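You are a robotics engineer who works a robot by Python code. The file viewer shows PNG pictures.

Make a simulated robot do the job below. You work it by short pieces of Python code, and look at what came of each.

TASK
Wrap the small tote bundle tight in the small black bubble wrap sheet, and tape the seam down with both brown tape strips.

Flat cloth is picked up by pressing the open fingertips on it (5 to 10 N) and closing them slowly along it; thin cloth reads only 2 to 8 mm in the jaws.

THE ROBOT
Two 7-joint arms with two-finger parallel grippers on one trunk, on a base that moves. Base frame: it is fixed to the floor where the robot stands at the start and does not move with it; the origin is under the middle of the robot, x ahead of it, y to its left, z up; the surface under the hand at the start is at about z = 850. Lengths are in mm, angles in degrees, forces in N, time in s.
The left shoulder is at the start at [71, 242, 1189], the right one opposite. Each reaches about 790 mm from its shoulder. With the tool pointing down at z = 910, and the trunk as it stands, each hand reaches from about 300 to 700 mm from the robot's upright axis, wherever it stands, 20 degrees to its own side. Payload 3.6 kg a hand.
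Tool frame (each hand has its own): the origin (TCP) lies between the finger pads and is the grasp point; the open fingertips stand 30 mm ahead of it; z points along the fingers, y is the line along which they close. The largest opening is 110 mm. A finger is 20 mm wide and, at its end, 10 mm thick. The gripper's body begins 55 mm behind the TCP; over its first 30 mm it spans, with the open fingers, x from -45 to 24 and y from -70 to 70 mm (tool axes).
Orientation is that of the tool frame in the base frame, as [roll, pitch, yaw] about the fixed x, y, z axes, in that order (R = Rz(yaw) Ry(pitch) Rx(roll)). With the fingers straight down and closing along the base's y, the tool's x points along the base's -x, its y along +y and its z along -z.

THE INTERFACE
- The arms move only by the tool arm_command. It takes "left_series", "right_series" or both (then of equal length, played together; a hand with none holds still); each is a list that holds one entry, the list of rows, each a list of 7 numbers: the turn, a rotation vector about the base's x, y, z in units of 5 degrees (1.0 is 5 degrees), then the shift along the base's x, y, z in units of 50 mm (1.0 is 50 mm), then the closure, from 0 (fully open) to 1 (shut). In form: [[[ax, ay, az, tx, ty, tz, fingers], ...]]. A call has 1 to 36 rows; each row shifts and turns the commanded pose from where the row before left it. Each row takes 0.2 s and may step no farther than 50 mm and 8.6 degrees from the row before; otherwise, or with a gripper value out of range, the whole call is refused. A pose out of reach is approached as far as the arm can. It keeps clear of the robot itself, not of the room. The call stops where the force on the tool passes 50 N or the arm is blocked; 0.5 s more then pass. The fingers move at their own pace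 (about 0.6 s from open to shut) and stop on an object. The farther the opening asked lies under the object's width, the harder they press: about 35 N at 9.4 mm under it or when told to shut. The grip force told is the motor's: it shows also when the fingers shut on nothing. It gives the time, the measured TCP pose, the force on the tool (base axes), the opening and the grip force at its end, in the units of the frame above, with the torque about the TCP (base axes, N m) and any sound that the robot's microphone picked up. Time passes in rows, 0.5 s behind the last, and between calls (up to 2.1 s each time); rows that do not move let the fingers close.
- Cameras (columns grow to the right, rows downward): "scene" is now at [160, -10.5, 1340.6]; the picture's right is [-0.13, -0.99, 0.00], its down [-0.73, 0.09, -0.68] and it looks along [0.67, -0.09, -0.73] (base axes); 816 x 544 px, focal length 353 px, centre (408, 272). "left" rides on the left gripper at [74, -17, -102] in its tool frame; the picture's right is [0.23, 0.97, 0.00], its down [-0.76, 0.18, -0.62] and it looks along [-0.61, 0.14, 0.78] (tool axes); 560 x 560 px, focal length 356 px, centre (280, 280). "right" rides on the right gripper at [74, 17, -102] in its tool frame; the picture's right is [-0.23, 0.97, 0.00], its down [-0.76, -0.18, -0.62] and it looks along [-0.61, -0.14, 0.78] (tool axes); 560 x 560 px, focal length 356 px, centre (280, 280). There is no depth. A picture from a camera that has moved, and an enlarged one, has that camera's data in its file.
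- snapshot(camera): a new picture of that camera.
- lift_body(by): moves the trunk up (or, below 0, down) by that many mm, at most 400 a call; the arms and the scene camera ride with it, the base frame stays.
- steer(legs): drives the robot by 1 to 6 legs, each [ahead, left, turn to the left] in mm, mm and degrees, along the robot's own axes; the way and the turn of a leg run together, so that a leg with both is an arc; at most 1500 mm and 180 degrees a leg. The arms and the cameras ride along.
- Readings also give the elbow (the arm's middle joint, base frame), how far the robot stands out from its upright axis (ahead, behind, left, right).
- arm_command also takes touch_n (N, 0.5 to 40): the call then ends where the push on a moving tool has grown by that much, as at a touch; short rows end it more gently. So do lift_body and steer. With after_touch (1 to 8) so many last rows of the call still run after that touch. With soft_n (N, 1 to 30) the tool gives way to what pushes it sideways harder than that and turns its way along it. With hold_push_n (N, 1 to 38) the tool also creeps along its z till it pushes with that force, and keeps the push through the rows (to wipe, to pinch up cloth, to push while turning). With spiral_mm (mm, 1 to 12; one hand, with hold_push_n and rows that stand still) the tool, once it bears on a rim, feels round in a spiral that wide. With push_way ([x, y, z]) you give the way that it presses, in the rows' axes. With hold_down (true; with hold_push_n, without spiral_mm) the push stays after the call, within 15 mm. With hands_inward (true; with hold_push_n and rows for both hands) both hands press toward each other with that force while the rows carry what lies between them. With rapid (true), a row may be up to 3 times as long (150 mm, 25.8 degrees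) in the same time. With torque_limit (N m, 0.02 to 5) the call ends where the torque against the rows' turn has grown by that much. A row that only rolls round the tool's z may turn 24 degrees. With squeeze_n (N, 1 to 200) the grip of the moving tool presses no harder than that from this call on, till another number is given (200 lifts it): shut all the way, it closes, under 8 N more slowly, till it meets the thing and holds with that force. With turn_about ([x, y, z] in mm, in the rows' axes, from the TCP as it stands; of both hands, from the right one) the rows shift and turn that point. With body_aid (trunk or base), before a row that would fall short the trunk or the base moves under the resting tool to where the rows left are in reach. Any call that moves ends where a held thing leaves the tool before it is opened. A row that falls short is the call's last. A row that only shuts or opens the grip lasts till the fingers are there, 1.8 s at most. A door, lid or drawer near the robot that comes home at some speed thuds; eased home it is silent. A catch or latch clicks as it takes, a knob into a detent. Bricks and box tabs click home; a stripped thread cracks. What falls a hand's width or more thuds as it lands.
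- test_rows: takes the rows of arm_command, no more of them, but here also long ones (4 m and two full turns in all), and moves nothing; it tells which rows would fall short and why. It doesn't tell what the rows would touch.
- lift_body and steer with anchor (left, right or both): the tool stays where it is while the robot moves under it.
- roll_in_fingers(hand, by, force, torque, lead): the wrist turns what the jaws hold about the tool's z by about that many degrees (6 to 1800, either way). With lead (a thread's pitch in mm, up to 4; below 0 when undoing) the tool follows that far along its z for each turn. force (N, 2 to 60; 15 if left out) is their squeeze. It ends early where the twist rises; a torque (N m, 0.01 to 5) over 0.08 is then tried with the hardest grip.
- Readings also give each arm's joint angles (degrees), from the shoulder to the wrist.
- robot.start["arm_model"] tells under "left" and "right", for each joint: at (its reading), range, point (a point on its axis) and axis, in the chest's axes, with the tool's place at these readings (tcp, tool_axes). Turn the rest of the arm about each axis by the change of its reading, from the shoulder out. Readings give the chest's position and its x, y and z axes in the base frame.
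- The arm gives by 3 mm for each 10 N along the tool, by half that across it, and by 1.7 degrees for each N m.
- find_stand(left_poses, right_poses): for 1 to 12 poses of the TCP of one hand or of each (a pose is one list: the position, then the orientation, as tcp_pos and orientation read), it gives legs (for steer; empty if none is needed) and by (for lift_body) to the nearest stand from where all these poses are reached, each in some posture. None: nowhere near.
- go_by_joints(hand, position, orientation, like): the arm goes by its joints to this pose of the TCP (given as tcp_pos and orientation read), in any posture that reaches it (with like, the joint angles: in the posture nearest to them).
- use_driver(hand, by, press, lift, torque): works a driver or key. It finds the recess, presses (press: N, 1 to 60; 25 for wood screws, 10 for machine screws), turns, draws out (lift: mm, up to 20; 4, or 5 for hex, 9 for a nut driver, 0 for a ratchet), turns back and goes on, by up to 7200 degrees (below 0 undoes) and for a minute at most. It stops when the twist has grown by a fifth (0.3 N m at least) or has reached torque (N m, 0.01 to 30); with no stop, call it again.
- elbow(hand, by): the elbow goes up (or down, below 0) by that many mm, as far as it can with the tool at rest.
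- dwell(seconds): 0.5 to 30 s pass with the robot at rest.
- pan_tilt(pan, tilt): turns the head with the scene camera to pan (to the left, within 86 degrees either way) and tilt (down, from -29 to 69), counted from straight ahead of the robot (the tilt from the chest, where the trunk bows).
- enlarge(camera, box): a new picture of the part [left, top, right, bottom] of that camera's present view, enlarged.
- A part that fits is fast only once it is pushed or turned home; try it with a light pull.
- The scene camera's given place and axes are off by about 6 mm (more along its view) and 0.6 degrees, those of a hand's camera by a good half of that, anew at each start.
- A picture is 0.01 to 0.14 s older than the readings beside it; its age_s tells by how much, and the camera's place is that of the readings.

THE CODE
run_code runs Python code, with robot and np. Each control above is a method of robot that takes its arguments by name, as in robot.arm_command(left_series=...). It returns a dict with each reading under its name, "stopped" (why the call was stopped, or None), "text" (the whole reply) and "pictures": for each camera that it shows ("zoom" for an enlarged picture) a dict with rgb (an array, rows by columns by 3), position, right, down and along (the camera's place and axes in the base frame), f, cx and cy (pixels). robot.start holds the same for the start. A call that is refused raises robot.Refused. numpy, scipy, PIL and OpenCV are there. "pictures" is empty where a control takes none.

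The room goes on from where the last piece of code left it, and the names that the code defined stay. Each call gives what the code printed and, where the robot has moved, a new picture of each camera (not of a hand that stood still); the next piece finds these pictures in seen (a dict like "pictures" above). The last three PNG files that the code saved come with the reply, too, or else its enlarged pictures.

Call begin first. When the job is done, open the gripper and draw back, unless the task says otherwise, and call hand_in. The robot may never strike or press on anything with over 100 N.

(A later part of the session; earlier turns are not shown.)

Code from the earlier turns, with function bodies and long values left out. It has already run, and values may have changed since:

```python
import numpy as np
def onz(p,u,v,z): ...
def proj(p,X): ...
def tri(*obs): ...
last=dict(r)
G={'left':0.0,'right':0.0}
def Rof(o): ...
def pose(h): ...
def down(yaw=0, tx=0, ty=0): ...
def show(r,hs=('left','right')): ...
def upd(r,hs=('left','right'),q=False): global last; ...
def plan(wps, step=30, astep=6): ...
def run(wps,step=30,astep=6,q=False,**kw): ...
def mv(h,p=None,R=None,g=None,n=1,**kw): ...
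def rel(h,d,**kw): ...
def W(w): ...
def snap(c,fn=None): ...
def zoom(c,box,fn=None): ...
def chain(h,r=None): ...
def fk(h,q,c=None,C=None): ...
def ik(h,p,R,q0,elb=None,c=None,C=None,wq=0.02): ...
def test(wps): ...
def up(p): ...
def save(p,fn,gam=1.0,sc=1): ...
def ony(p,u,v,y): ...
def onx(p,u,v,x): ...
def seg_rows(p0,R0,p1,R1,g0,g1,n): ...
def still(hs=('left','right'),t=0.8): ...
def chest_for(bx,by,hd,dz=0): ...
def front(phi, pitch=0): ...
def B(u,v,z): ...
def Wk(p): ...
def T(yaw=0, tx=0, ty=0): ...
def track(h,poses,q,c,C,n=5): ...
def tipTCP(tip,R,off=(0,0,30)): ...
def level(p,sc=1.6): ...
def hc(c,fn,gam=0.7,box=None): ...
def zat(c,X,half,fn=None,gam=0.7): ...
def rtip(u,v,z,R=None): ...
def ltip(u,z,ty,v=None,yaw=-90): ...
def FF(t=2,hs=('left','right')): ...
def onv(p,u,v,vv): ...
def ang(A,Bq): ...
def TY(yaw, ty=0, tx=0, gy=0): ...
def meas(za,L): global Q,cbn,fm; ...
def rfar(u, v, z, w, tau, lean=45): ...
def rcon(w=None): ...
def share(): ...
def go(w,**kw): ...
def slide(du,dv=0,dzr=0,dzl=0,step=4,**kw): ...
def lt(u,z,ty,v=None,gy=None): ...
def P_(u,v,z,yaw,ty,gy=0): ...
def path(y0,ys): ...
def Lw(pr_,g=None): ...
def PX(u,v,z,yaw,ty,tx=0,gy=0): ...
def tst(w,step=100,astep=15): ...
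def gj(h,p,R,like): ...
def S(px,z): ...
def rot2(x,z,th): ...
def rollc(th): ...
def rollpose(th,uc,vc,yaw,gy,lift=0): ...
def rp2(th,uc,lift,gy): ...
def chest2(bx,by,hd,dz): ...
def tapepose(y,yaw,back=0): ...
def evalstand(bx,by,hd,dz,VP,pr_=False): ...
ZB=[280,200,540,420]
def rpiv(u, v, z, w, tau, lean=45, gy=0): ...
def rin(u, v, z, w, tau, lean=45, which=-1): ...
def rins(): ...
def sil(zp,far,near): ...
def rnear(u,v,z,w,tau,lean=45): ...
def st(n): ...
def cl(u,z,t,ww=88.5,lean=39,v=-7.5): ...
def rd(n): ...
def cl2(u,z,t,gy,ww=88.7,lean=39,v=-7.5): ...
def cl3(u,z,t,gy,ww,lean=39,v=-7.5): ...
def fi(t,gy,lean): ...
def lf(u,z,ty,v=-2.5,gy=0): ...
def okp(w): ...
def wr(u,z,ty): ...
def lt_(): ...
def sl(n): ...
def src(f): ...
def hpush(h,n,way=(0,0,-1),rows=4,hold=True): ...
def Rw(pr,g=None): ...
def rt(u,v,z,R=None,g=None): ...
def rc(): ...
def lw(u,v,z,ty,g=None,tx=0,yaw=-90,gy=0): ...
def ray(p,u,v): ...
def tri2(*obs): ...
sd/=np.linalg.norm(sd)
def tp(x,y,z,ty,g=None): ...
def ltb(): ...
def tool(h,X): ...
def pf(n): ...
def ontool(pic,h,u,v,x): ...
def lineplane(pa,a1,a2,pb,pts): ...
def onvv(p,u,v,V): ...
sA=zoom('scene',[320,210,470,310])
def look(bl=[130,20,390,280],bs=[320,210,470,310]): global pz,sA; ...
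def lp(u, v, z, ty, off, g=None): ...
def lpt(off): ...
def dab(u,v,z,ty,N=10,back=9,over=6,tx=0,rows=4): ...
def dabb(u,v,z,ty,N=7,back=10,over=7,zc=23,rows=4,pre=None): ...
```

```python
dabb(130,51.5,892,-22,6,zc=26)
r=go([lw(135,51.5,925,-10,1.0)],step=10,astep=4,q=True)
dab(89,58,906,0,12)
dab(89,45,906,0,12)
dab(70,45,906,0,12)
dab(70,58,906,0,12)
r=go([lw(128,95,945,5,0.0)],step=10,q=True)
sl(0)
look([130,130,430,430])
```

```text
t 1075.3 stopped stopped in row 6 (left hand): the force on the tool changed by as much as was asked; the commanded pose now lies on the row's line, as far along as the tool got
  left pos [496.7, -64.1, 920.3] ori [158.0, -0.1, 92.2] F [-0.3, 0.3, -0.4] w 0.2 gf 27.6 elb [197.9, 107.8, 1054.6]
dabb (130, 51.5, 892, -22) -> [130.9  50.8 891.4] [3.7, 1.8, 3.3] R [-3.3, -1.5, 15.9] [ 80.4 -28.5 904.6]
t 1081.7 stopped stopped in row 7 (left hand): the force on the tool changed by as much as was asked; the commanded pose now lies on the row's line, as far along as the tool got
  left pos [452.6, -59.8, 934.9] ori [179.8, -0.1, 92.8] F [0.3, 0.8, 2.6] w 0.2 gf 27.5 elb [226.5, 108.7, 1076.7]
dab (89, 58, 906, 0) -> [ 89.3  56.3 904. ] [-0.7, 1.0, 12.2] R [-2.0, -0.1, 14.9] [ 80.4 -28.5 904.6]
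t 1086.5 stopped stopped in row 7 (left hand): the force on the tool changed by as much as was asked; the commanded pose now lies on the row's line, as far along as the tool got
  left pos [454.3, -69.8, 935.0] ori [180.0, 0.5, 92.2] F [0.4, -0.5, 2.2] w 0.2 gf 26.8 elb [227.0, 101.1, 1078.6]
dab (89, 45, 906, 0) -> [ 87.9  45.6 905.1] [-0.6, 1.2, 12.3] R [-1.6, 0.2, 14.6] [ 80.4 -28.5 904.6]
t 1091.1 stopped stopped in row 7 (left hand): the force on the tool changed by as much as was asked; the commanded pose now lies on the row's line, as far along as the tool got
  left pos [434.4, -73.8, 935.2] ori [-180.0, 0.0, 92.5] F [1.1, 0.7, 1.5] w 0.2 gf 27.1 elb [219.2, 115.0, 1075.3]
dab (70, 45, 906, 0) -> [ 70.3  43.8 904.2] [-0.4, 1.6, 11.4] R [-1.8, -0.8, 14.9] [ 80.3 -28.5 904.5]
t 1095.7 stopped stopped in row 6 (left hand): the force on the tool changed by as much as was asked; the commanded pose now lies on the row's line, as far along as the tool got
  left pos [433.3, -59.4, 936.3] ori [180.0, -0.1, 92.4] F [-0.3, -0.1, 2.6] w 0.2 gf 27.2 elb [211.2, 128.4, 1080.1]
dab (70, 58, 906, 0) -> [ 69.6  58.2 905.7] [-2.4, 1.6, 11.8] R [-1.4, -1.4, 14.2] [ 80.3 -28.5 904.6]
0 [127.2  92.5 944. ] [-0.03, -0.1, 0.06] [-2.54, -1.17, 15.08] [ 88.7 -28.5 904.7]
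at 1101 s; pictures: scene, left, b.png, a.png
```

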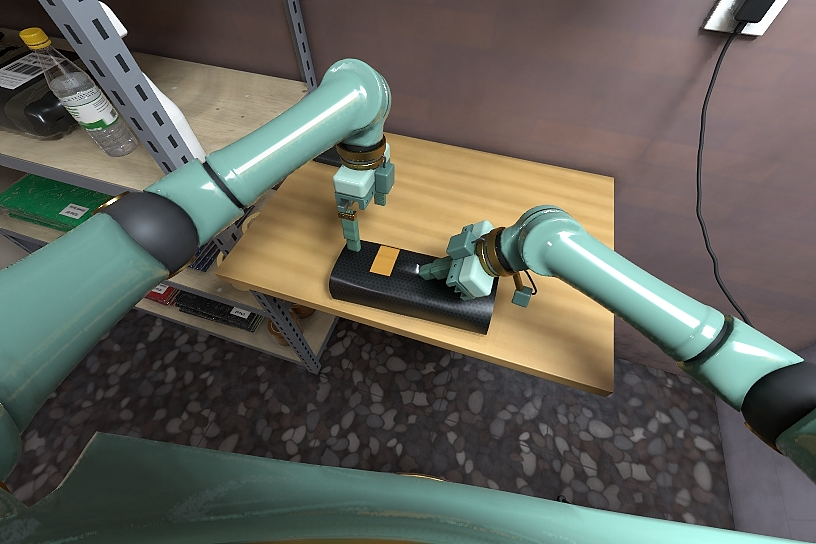

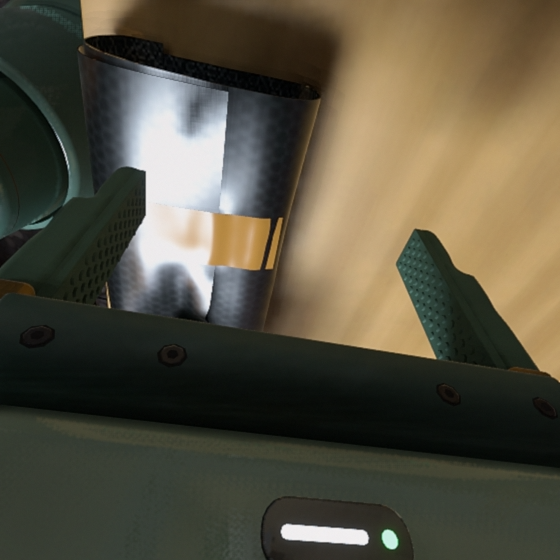

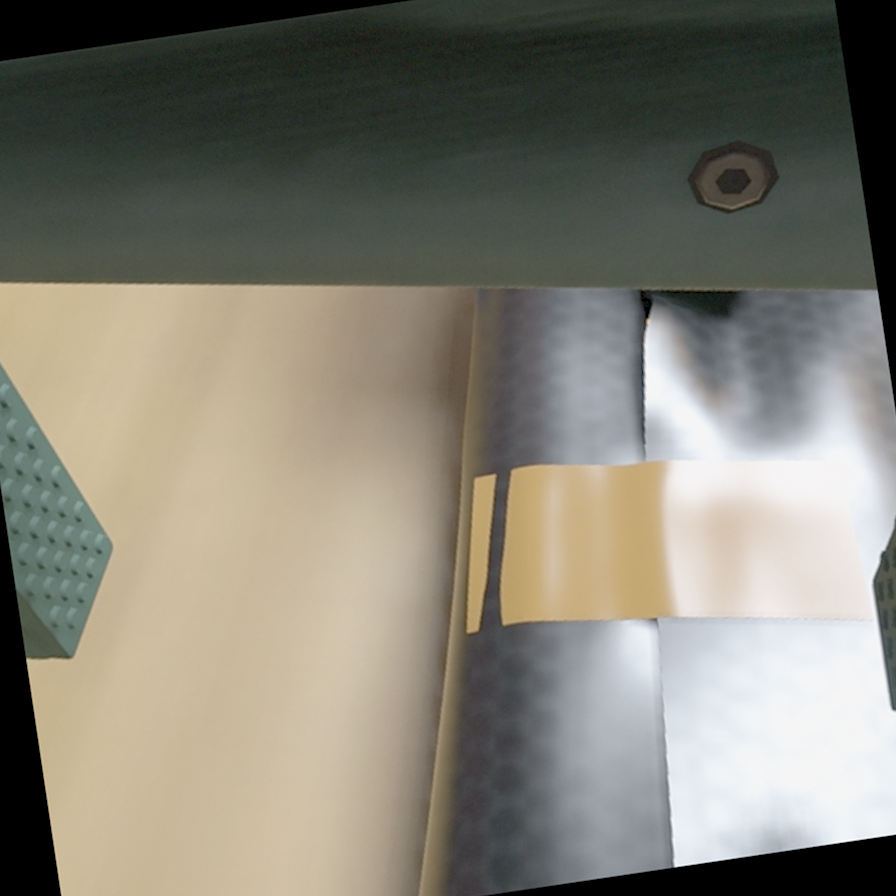

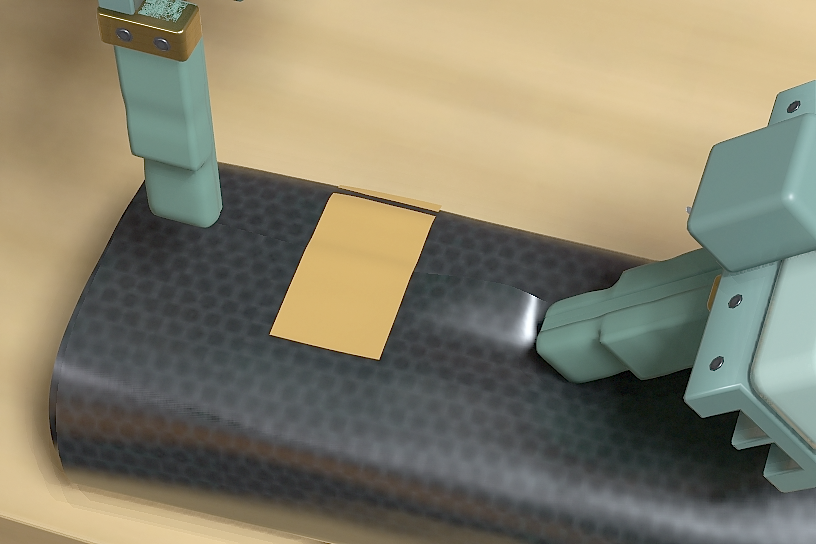

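```python
r=go([lw(100,50,945,8,1.0),lw(80,10,925,12,1.0),lw(80,9,916,12,1.0)],step=10,astep=4,q=True)
r=go([lw(81,9,900,12,1.0)],step=2.5,touch_n=5,q=True)
r=hpush('left',14); sl(0); print(rc())
z=zoom('scene',ZB,'c.png')
r=go([rt(80,-30,912),rt(80,-45,935)],step=4,q=True); sl(1)
r=go([rt(80,-106,940)],step=15,q=True); sl(2)
z=zoom('scene',ZB,'a.png'); hc('right','b.png',0.6)
```

```text
t 1105.1 stopped stopped in row 7 (left hand): the force on the tool changed by as much as was asked; the commanded pose now lies on the row's line, as far along as the tool got
  left pos [451.6, -106.2, 935.5] ori [-168.2, 0.0, 92.6] F [1.4, 0.1, 2.4] w 0.0 gf 27.7 elb [261.4, 67.2, 1105.5]
0 [ 81.1   9.6 905.4] [-2.98, 1.2, 14.75] [-0.79, -0.46, 13.97] [ 88.5 -28.6 904.6]
[ 80.4 -28.6 904.5]
1 [ 81.4   9.7 905.5] [-2.65, 0.53, 13.84] [-0.17, -0.29, 0.12] [ 88.3 -46.2 929. ]
2 [ 81.4   9.7 905.5] [-3.19, 0.56, 13.71] [-0.16, -0.46, -0.1] [  87.2 -105.6  939.5]
at 1112 s; pictures: scene, right, left, c.png, a.png, b.png
```

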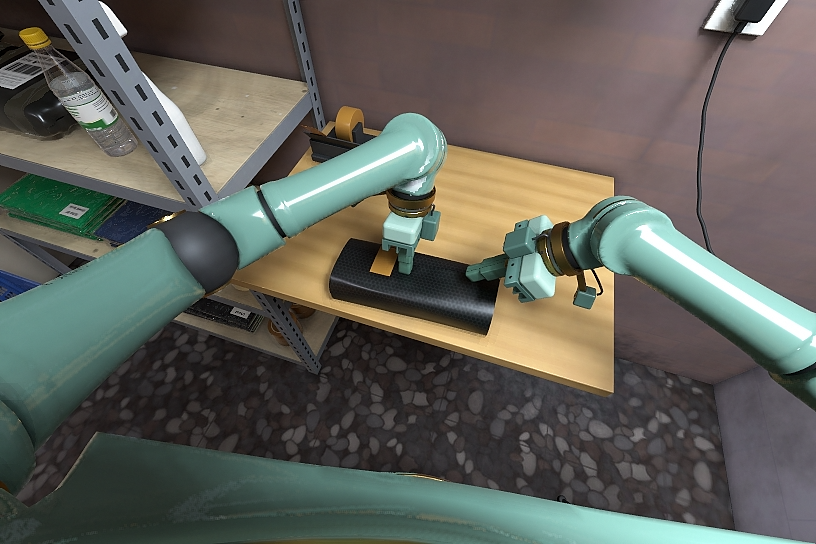

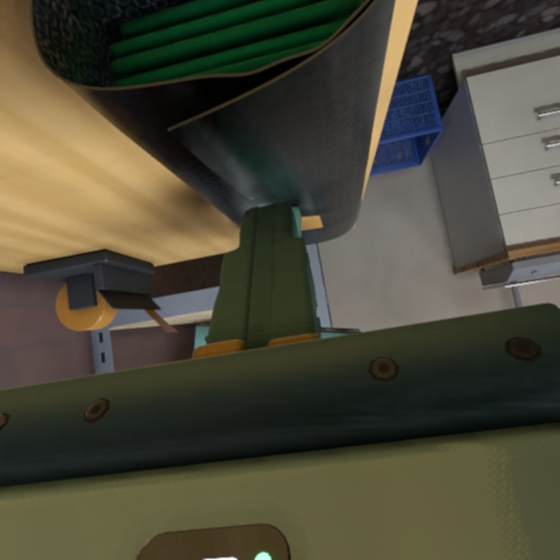

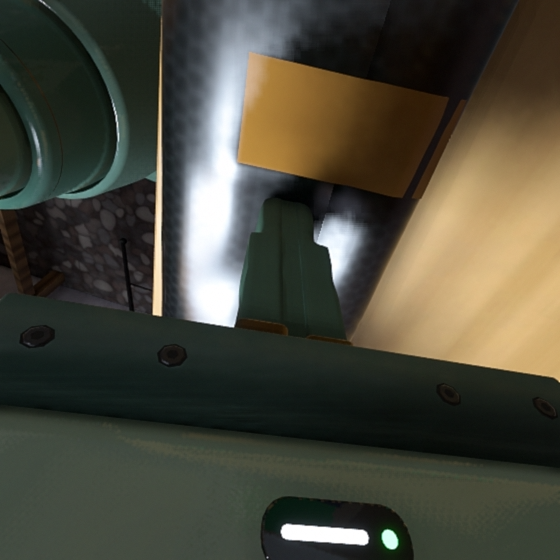

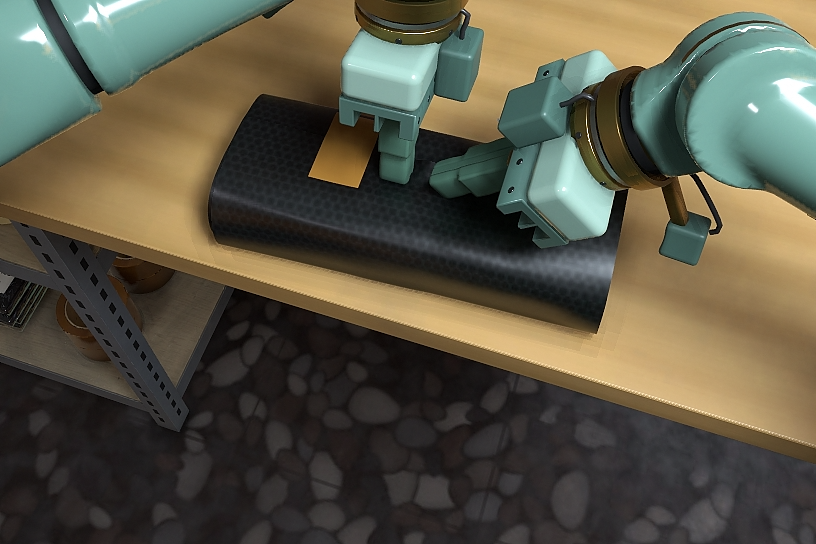

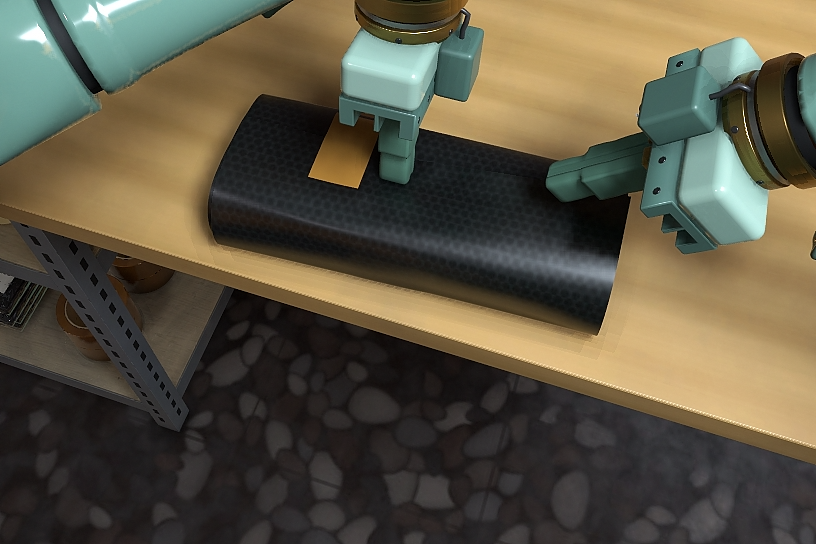

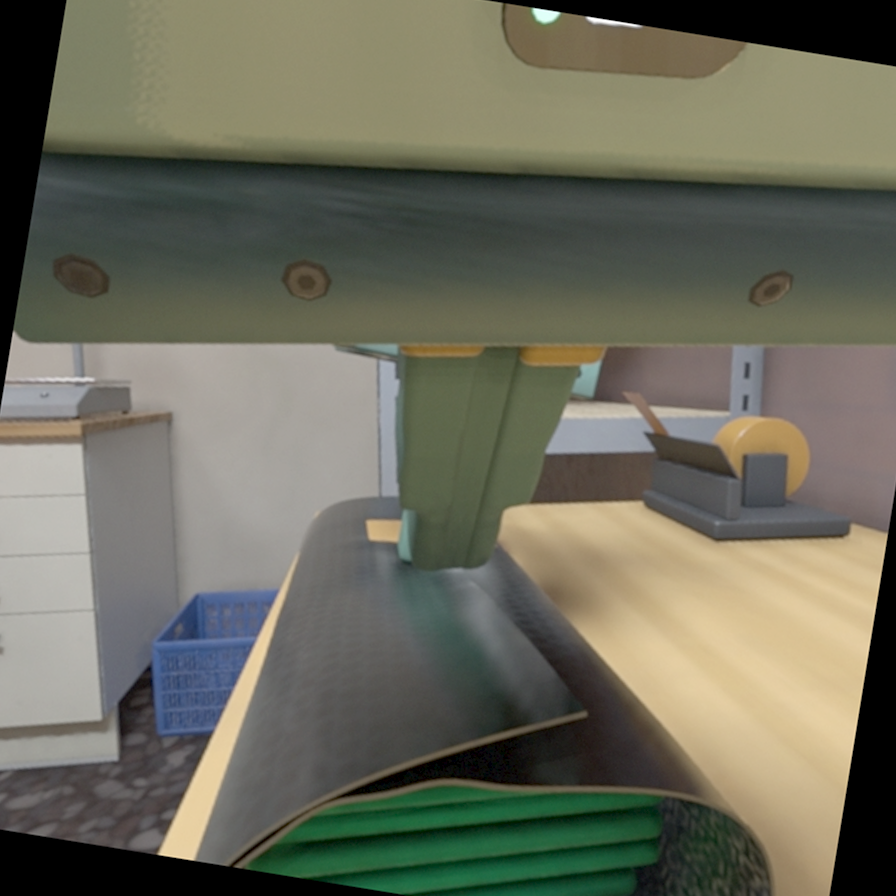

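```python
lvr=level(snap('right'))
for n,q in [('corner',(587,714)),('inner top',(470,783)),('far',(770,880))]: print(n,onvv(lvr,*q,-147))
r=go([rt(77,-106,918)],step=5,q=True); sl(0); print(rc())
r=go([rt(79,-106,911),rt(82.5,-106,902)],step=2,touch_n=6,q=True); sl(1); print(rc())
r=hpush('right',12); sl(2); print(rc())
z=zoom('scene',ZB,'a.png'); hc('right','b.png',0.6)
```

```text
corner [ 101.4 -147.   921.4]
inner top [  78.8 -147.   909.5]
far [ 142.5 -147.   881.1]
0 [ 81.4   9.7 905.5] [-3.09, 0.62, 14.01] [-0.46, 0.28, 0.2] [  85.9 -103.9  917.5]
[  77.9 -103.8  917.5]
t 1116.7 stopped stopped in row 9 (right hand): the force on the tool changed by as much as was asked; the commanded pose now lies on the row's line, as far along as the tool got
  right pos [452.3, -239.3, 932.7] ori [-179.8, 45.9, -87.1] F [-0.8, -0.1, 2.0] w 0.1 gf 27.6 elb [315.4, -626.9, 1070.3]
1 [ 81.3   9.6 905.5] [-2.65, 0.34, 13.6] [-0.04, 0.68, 2.03] [  89.1 -108.2  906. ]
[  81.1 -108.3  906. ]
2 [ 81.1   9.5 905.5] [-1.95, 0.51, 13.55] [-0.08, -0.52, 11.02] [  89.3 -107.8  906. ]
[  81.3 -107.8  906. ]
at 1119 s; pictures: scene, right, a.png, b.png
```

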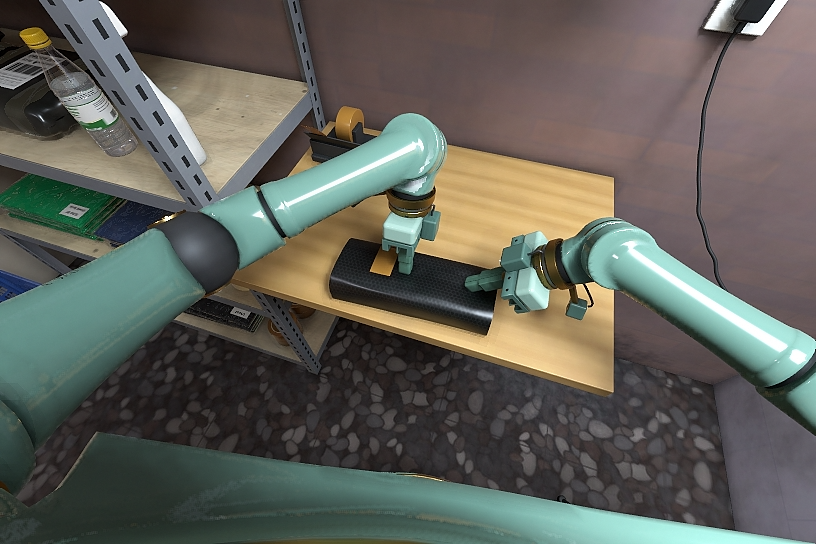

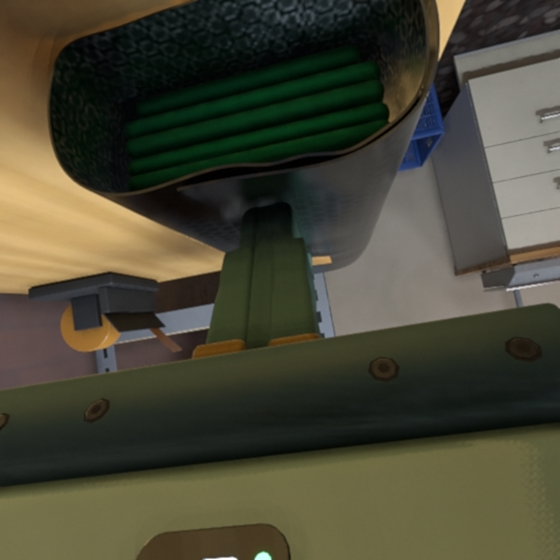

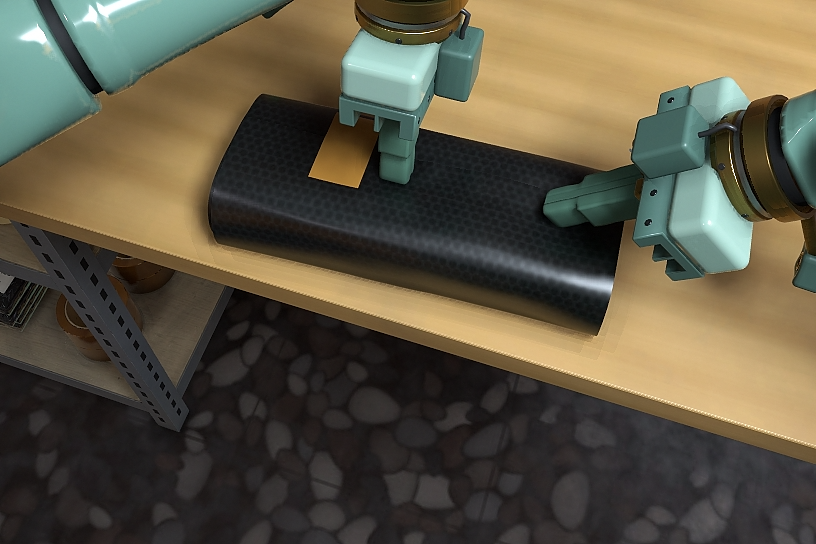

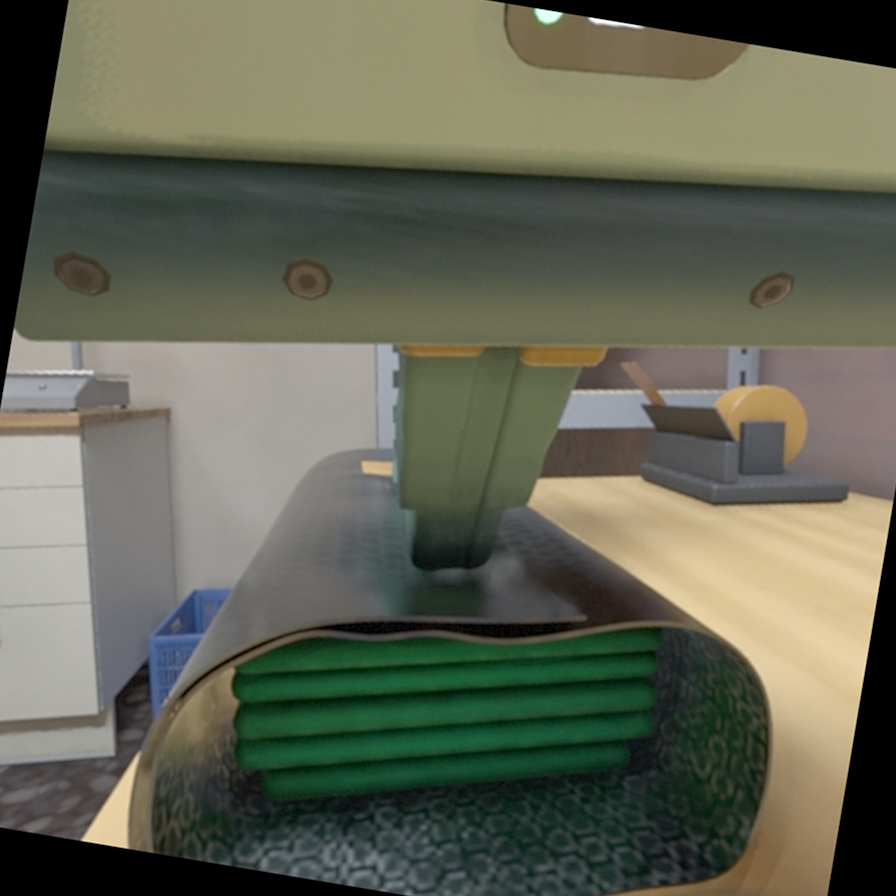

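```python
lvr=level(snap('right'))
for n,q in [('corner',(587,618)),('near',(131,800)),('far',(771,735))]: print(n,onvv(lvr,*q,-147))
for n,q in [('bnear',(233,685)),('bfar',(657,665))]: print(n,onvv(lvr,*q,-118))
r=go([lw(81,9,915,12,1.0),lw(85,15,950,8,1.0)],step=5,q=True); sl(0)
sA=zoom('scene',[320,215,520,345]); save(sA,'a.png',0.6)
T2=np.array([668.8,190.4,973.2])
a=T2-sd*45; b=T2+sd*12
w=[tp(520,40,1020,-15,W(26)),tp(*a,-38.5,W(26))]
tst(w+[tp(*b,-38.5),tp(693,190.4,972,-40),tp(705,190.4,975,-44),tp(714,190.4,981,-48),tp(714,190.4,995,-48)])
```

```text
corner [ 104.9 -147.   903.9]
near [  21.9 -147.   875.5]
far [ 145.2 -147.   876.7]
bnear [  32.8 -118.   880.4]
bfar [ 135.6 -118.   878. ]
0 [ 83.8  17.2 944.9] [0.06, -0.02, -0.09] [-1.71, -1.06, 12.34] [  89.7 -107.9  905.9]
9 every row is in reach
0 2; 1 4; 2 5; 3 6; 4 7; 5 8; 6 9;
at 1122 s; pictures: scene, left, a.png
```

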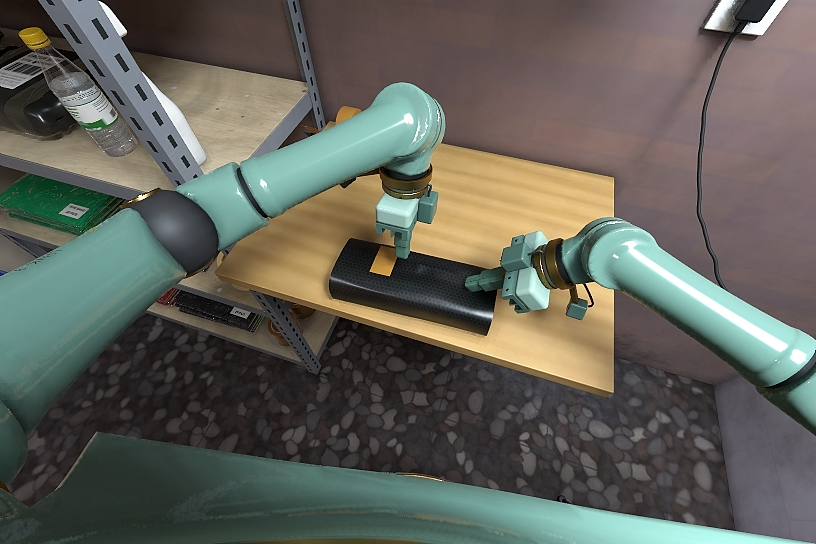

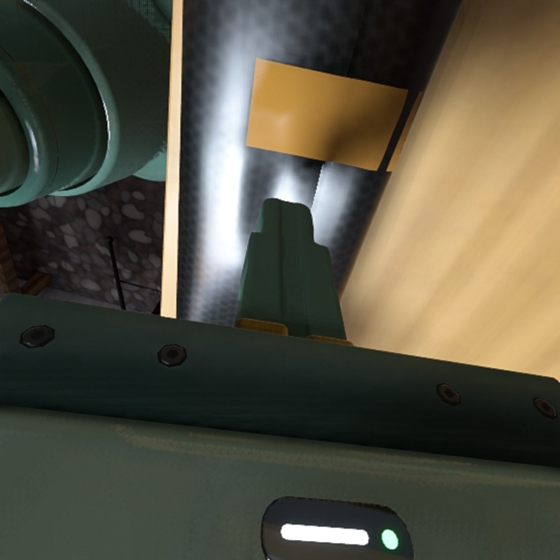

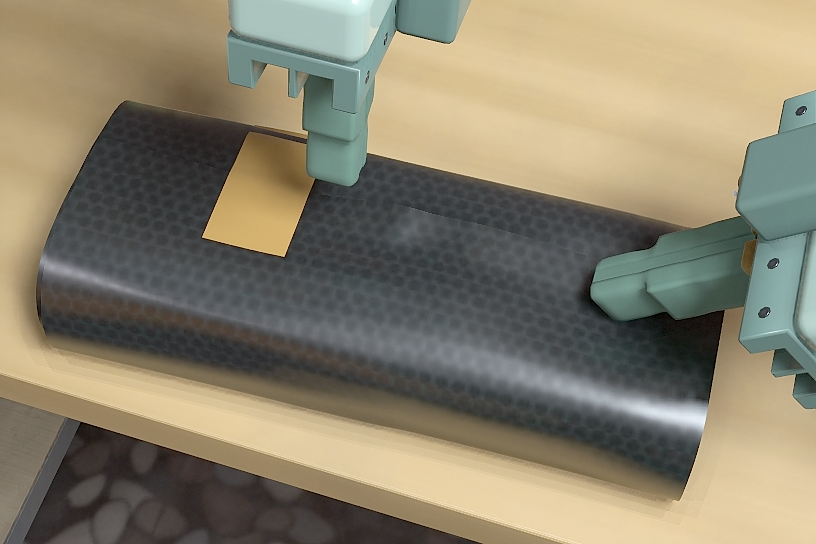

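```python
T2=np.array([669.2,190.4,973.2])
a=T2-sd*45
r=go([tp(520,40,1020,-15,W(26)),tp(*(a+[-15,-30,15]),-38.5,W(26)),tp(*a,-38.5,W(26))],q=True); sl(0); print(ltb(), last['left_elbow'],last['left_joint angles'])
r=go([tp(*(T2+sd*9),-38.5)],step=6,q=True); sl(1); print(ltb())
print(tool('left',T2+[0.45,-18,0]),tool('left',T2+[-0.45,18,0]))
pz=zoom('left',[180,90,400,310]); save(pz,'b.png',0.7,1.5)
ps1=zoom('scene',[260,80,380,170],'a.png')
```

```text
0 [ 288.1  298.9 1009.8] [0.13, -0.19, -0.22] [-1.61, -1.33, 12.37] [  89.9 -107.9  905.9]
[ 641.9  190.4 1009.8] [221.6, 166.6, 1127.0] [61.0, 28.6, -33.5, 61.7, 66.6, -77.9, -67.6]
1 [321.2 295.4 964.1] [0.15, 0.06, 0.05] [-2.11, -1.12, 12.57] [  89.9 -107.9  905.9]
[675.1 188.4 964.1]
[-16.    1.1  19.5] [20.   1.1 18.9]
at 1130 s; pictures: scene, left, b.png, a.png
```

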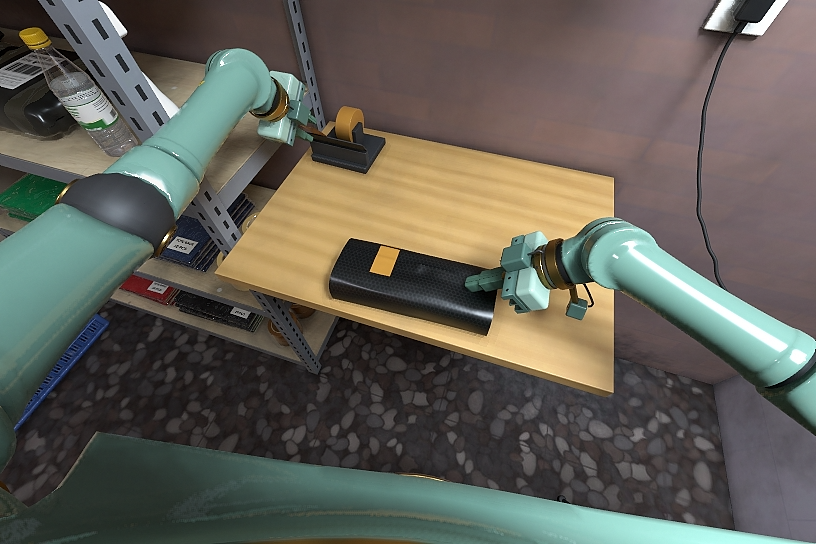

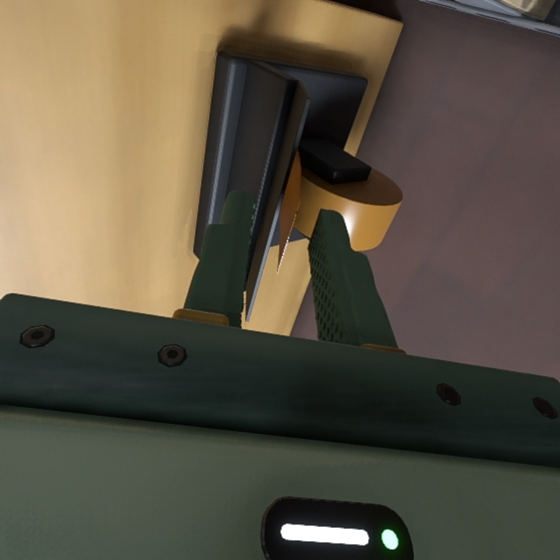

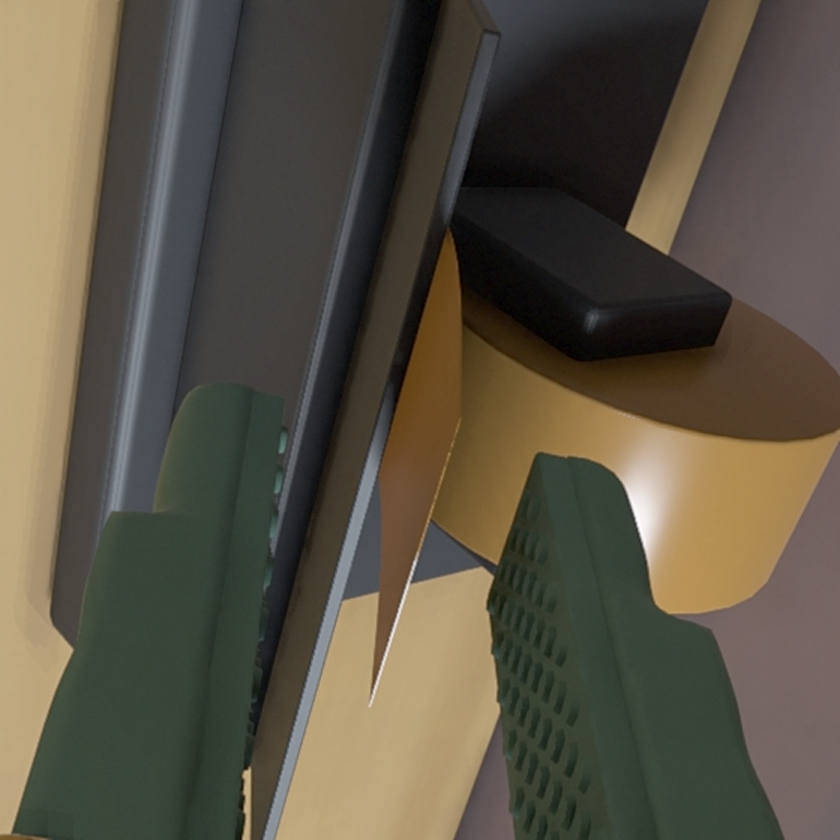

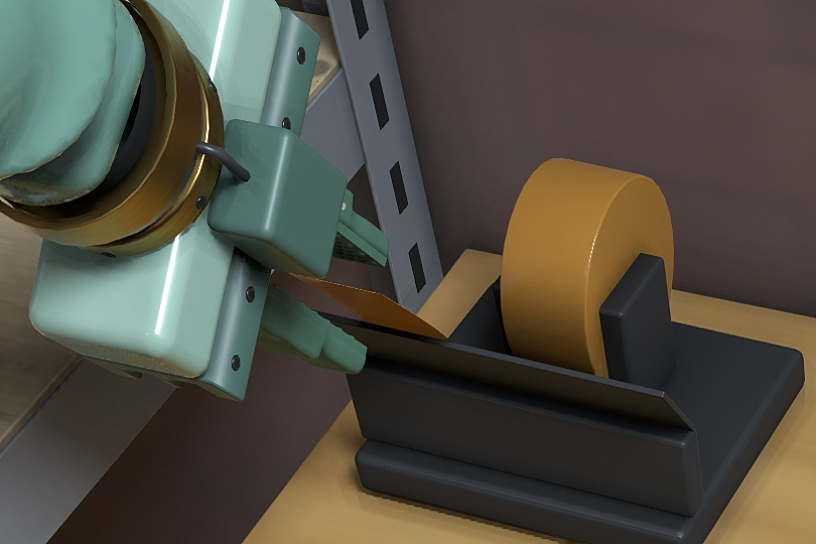

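```python
print(ontool(pz,'left',460/1.5,420/1.5,20), ontool(pz,'left',370/1.5,708/1.5,-16))
r=robot.arm_command(left_series=[[[0,0,0,0,0,0,W(12)],[0,0,0,0,0,0,W(6)],[0,0,0,0,0,0,1],[0,0,0,0,0,0,1],[0,0,0,0,0,0,1]]]); G['left']=1.0; upd(r,q=True)
pf('shut')
for i,(x,z,ty) in enumerate([(685,969.5,-38.5),(694,972,-38.5),(701,973.5,-40),(706,976,-42),(710,979,-43.5),(712,983,-44),(712,988,-44),(711,994,-44)]):
    r=go([tp(x,189.5,z,ty)],step=3,touch_n=7,q=True)
    pf(i)
    if r['stopped'] or abs(last['left_mean force'][2])>6.5: break
hc('left','b.png',0.8,[180,90,400,310])
ps1=zoom('scene',[260,80,380,170],'a.png')
```

```text
(array([20. ,  3.8, 16.7]), array([316.4, 315.8, 976.6])) (array([-16. ,   3.2,  17.2]), array([315.3, 279.8, 976.3]))
shut [675.2 188.6 964.4] [0.04, -0.45, 0.17] 1.6 R [-2.0, -1.17, 12.53]
0 [684.7 189.5 968.5] [-0.01, 0.01, 0.4] 1.6 R [-1.54, -1.2, 12.51]
1 [694.7 190.3 972.3] [0.12, 0.04, -0.47] 1.6 R [-1.95, -1.45, 12.54]
2 [700.4 189.2 973.5] [0.2, 0.01, -0.25] 1.6 R [-2.06, -1.56, 12.72]
3 [707.1 188.4 977.3] [0.25, -0.29, -1.07] 1.6 R [-1.99, -1.17, 12.3]
4 [709.3 190.4 977.2] [0.15, -0.49, -0.96] 1.6 R [-1.89, -1.25, 12.84]
5 [711.7 190.1 982.6] [0.14, 0.27, -1.69] 1.6 R [-1.77, -1.29, 12.4]
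6 [711.6 190.2 989. ] [-0.62, -0.23, -0.86] 1.6 R [-1.84, -1.02, 12.41]
7 [711.  188.8 994.8] [0.29, -0.15, -0.21] 1.6 R [-1.9, -0.78, 12.82]
at 1144 s; pictures: scene, left, b.png, a.png
```

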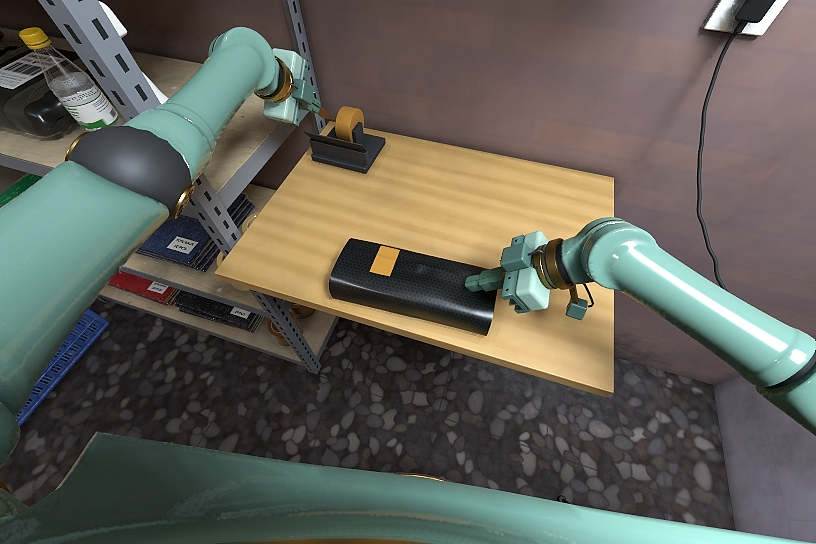

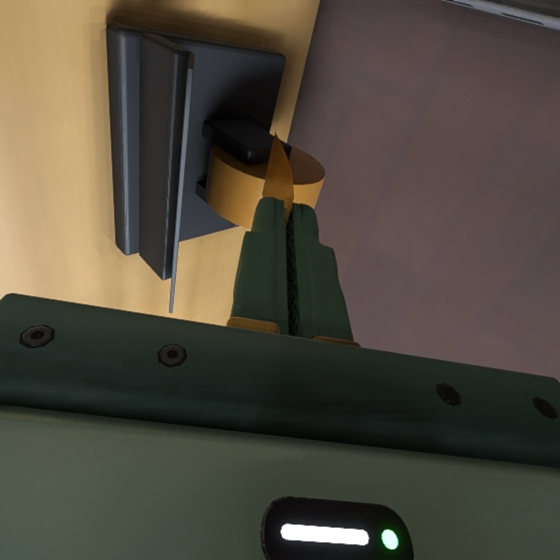

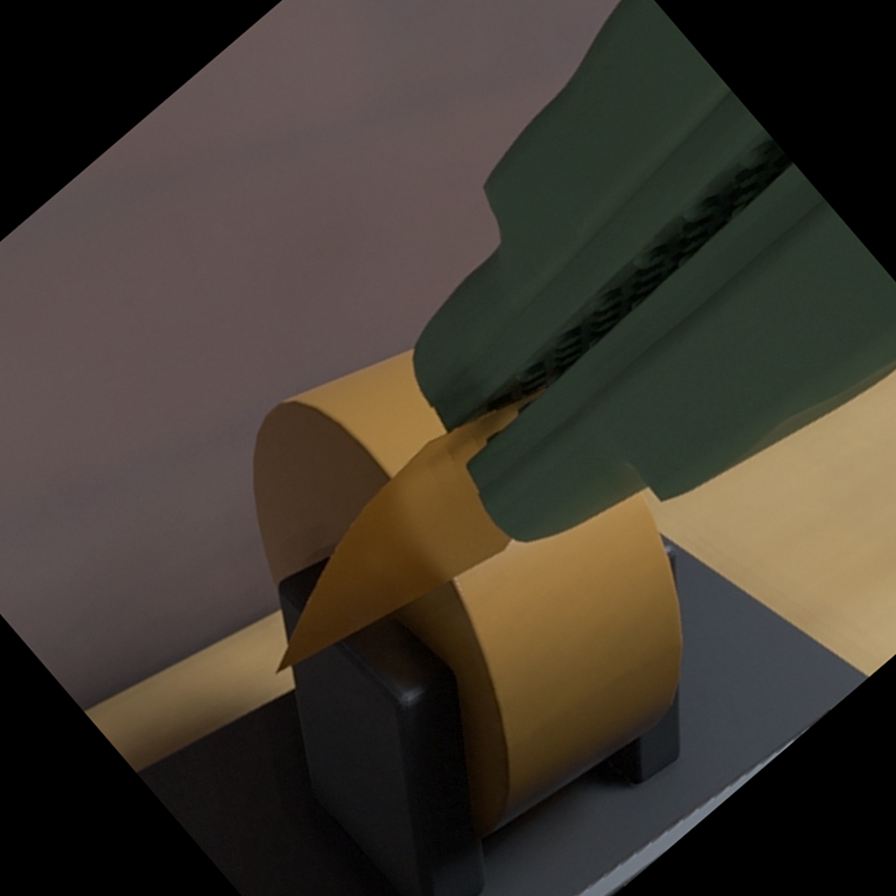

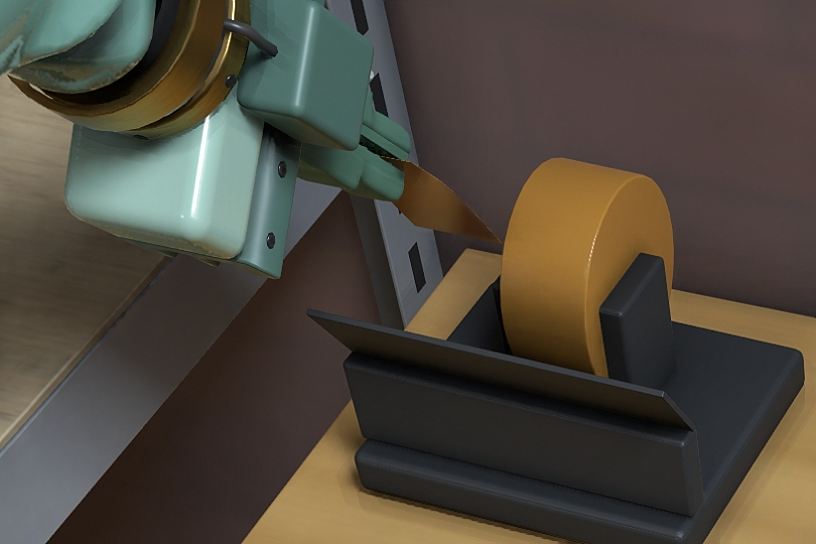

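```python
w=[tp(695,189,1015,-44),tp(660,160,1045,-44),tp(600,60,1040,-46),lw(130,10,1010,-55),lw(75,-60,975,-66),lw(74,-64,955,-76)]
tst(w+[lw(74,-64,914,-78),lp(74,-64,917,-45,-4.25),lp(74,-64,912,-10,-4.25),lp(76,-64,905,10,-4.25)])
```

```text
18 every row is in reach
0 1; 1 2; 2 4; 3 7; 4 8; 5 9; 6 10; 7 13; 8 16; 9 18;
at 1144 s; pictures: scene
```

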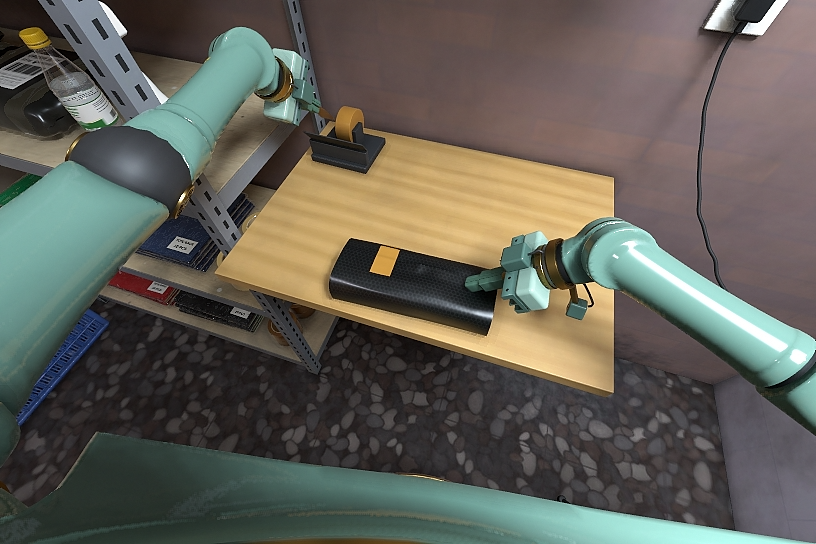

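```python
s0=zoom('scene',[400,235,490,295]); save(s0,'c.png',0.5)
r=go(w[:4],step=15,q=True)
r=go(w[4:],step=10,astep=4,q=True); sl(1); print(last['left_grip_width'],last['left_joint angles'],last['left_elbow'])
pz=zoom('left',[130,20,390,280]); save(pz,'b.png',0.5,1.6)
sA=zoom('scene',[390,230,540,330]); save(sA,'a.png',0.6)
```

```text
1 [ 73.9 -65.1 952.4] [-0.17, -0.19, -0.27] [-1.24, -1.01, 12.25] [  89.5 -108.   905.9]
1.7 [24.0, 17.2, -73.8, 112.9, -22.9, -84.9, 8.0] [100.7, 66.0, 981.3]
at 1155 s; pictures: scene, left, c.png, b.png, a.png
```

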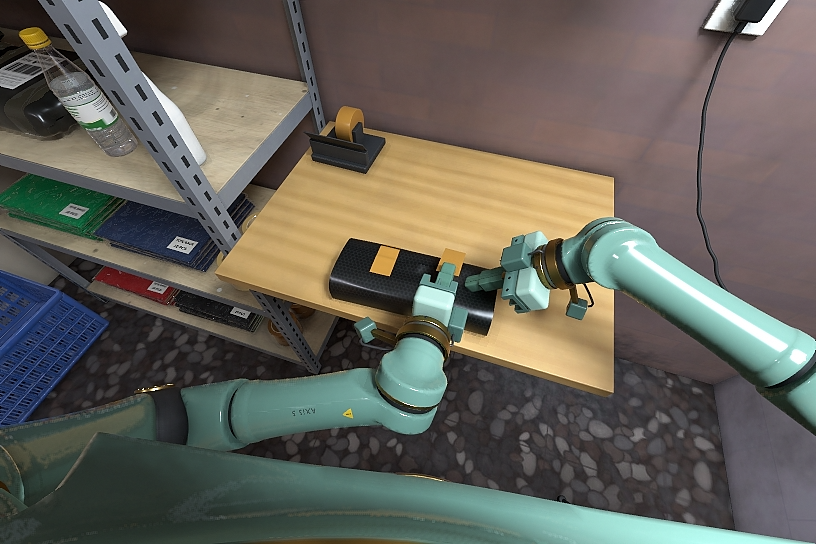

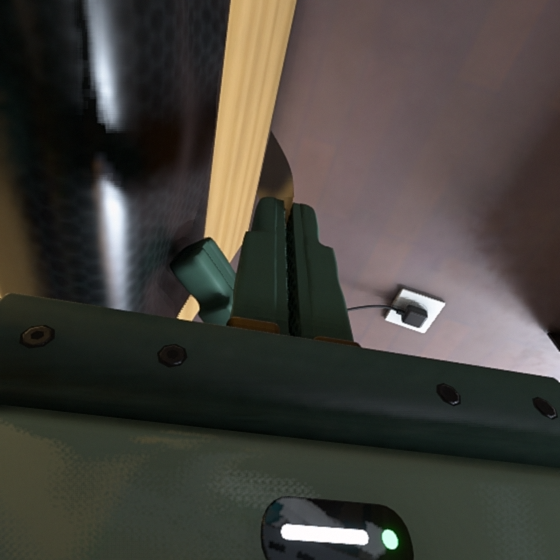

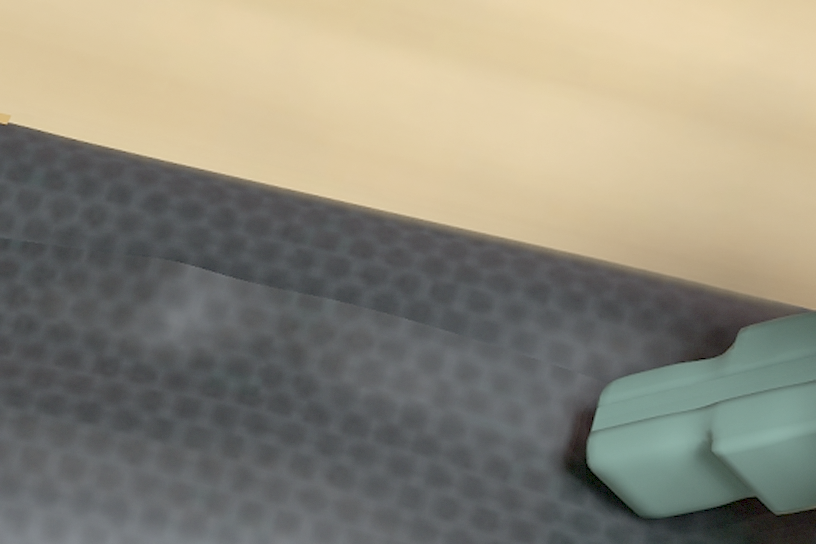

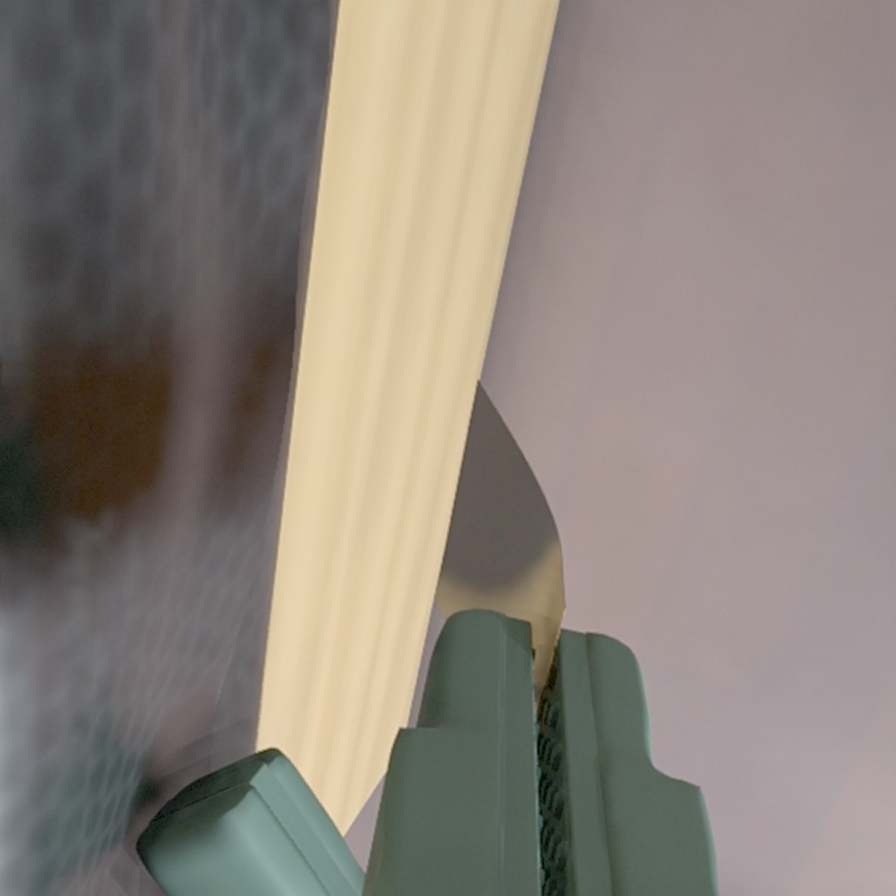

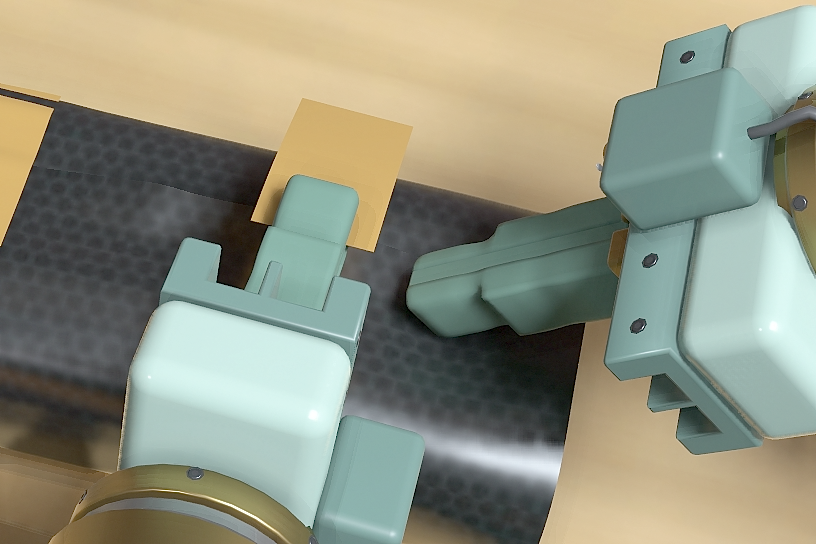

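```python
s=1.6
for a_,b_ in [((478,379),(303,98)),((436,597),(413,127))]:
    X,e=tri2((pz,a_[0]/s,a_[1]/s),(sA,*b_)); print(Wk(X).round(1),e,tool('left',X))
def onZ(p,q,z_):
    o,d=ray(p,*q); return Wk(o+d*(z_-o[2])/d[2]).round(1)
print([onZ(s0,q,907) for q in [(0,237),(180,262),(300,293),(450,332),(590,378)]])
print(lineplane(pz,(272,520) and (272/s,520/s),(213/s,720/s),s0,[(450,332),(590,378)]))
print('near corners',[onZ(sA,q,955) for q in [(251,219),(374,252)]])
print('tape1',[onZ(sA,q,906) for q in [(0,245)]], onZ(sA,(34,168),907))
```

```text
[133.2 -46.3 926.8] [0.2, 0.2] [ 19.  -10.4  93.8]
[131.8 -82.1 927.9] [0.4, 0.4] [-16.9  -9.9  92.1]
[array([ 96.2,  24.6, 907. ]), array([101.3, -10. , 907. ]), array([101.4, -33.8, 907. ]), array([101.6, -63.2, 907. ]), array([ 99.6, -90.6, 907. ])]
[array([100.2, -63.3, 909. ]), array([101.6, -90.5, 904.1])]
near corners [array([ 64.4, -46.3, 955. ]), array([ 64.3, -82.2, 955. ])]
tape1 [array([ 63.9,  31.6, 906. ])] [ 94.6  31.  907. ]
at 1155 s; pictures: none, as the robot has not moved
```

```python
BS2=[390,230,540,330]
r=go([lw(72,-65.5,936,-80),lw(71.5,-65.5,926,-80)],step=4,astep=3,q=True); sl(1)
look(bs=BS2); save(level(pz),'c.png',0.5)
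r=go([lw(72,-65.5,912,-80)],step=2,touch_n=5,q=True); sl(2)
look(bs=BS2)
```

```text
1 [ 72.9 -64.6 927.3] [-0.02, 0.08, 0.1] [-1.66, -0.98, 12.47] [  89.5 -108.   905.9]
t 1160.1 stopped stopped in row 8 (left hand): the force on the tool changed by as much as was asked; the commanded pose now lies on the row's line, as far along as the tool got
  left pos [411.3, -184.6, 921.3] ori [100.0, -0.1, 92.3] F [-1.3, 0.0, 2.2] w 1.7 gf 34.8 elb [91.0, 65.4, 975.3]
2 [ 72.  -66.3 916.1] [-0.54, -0.1, 2.52] [-1.4, -0.53, 11.27] [  89.4 -108.   905.9]
at 1161 s; pictures: scene, left, c.png, b.png, a.png
```

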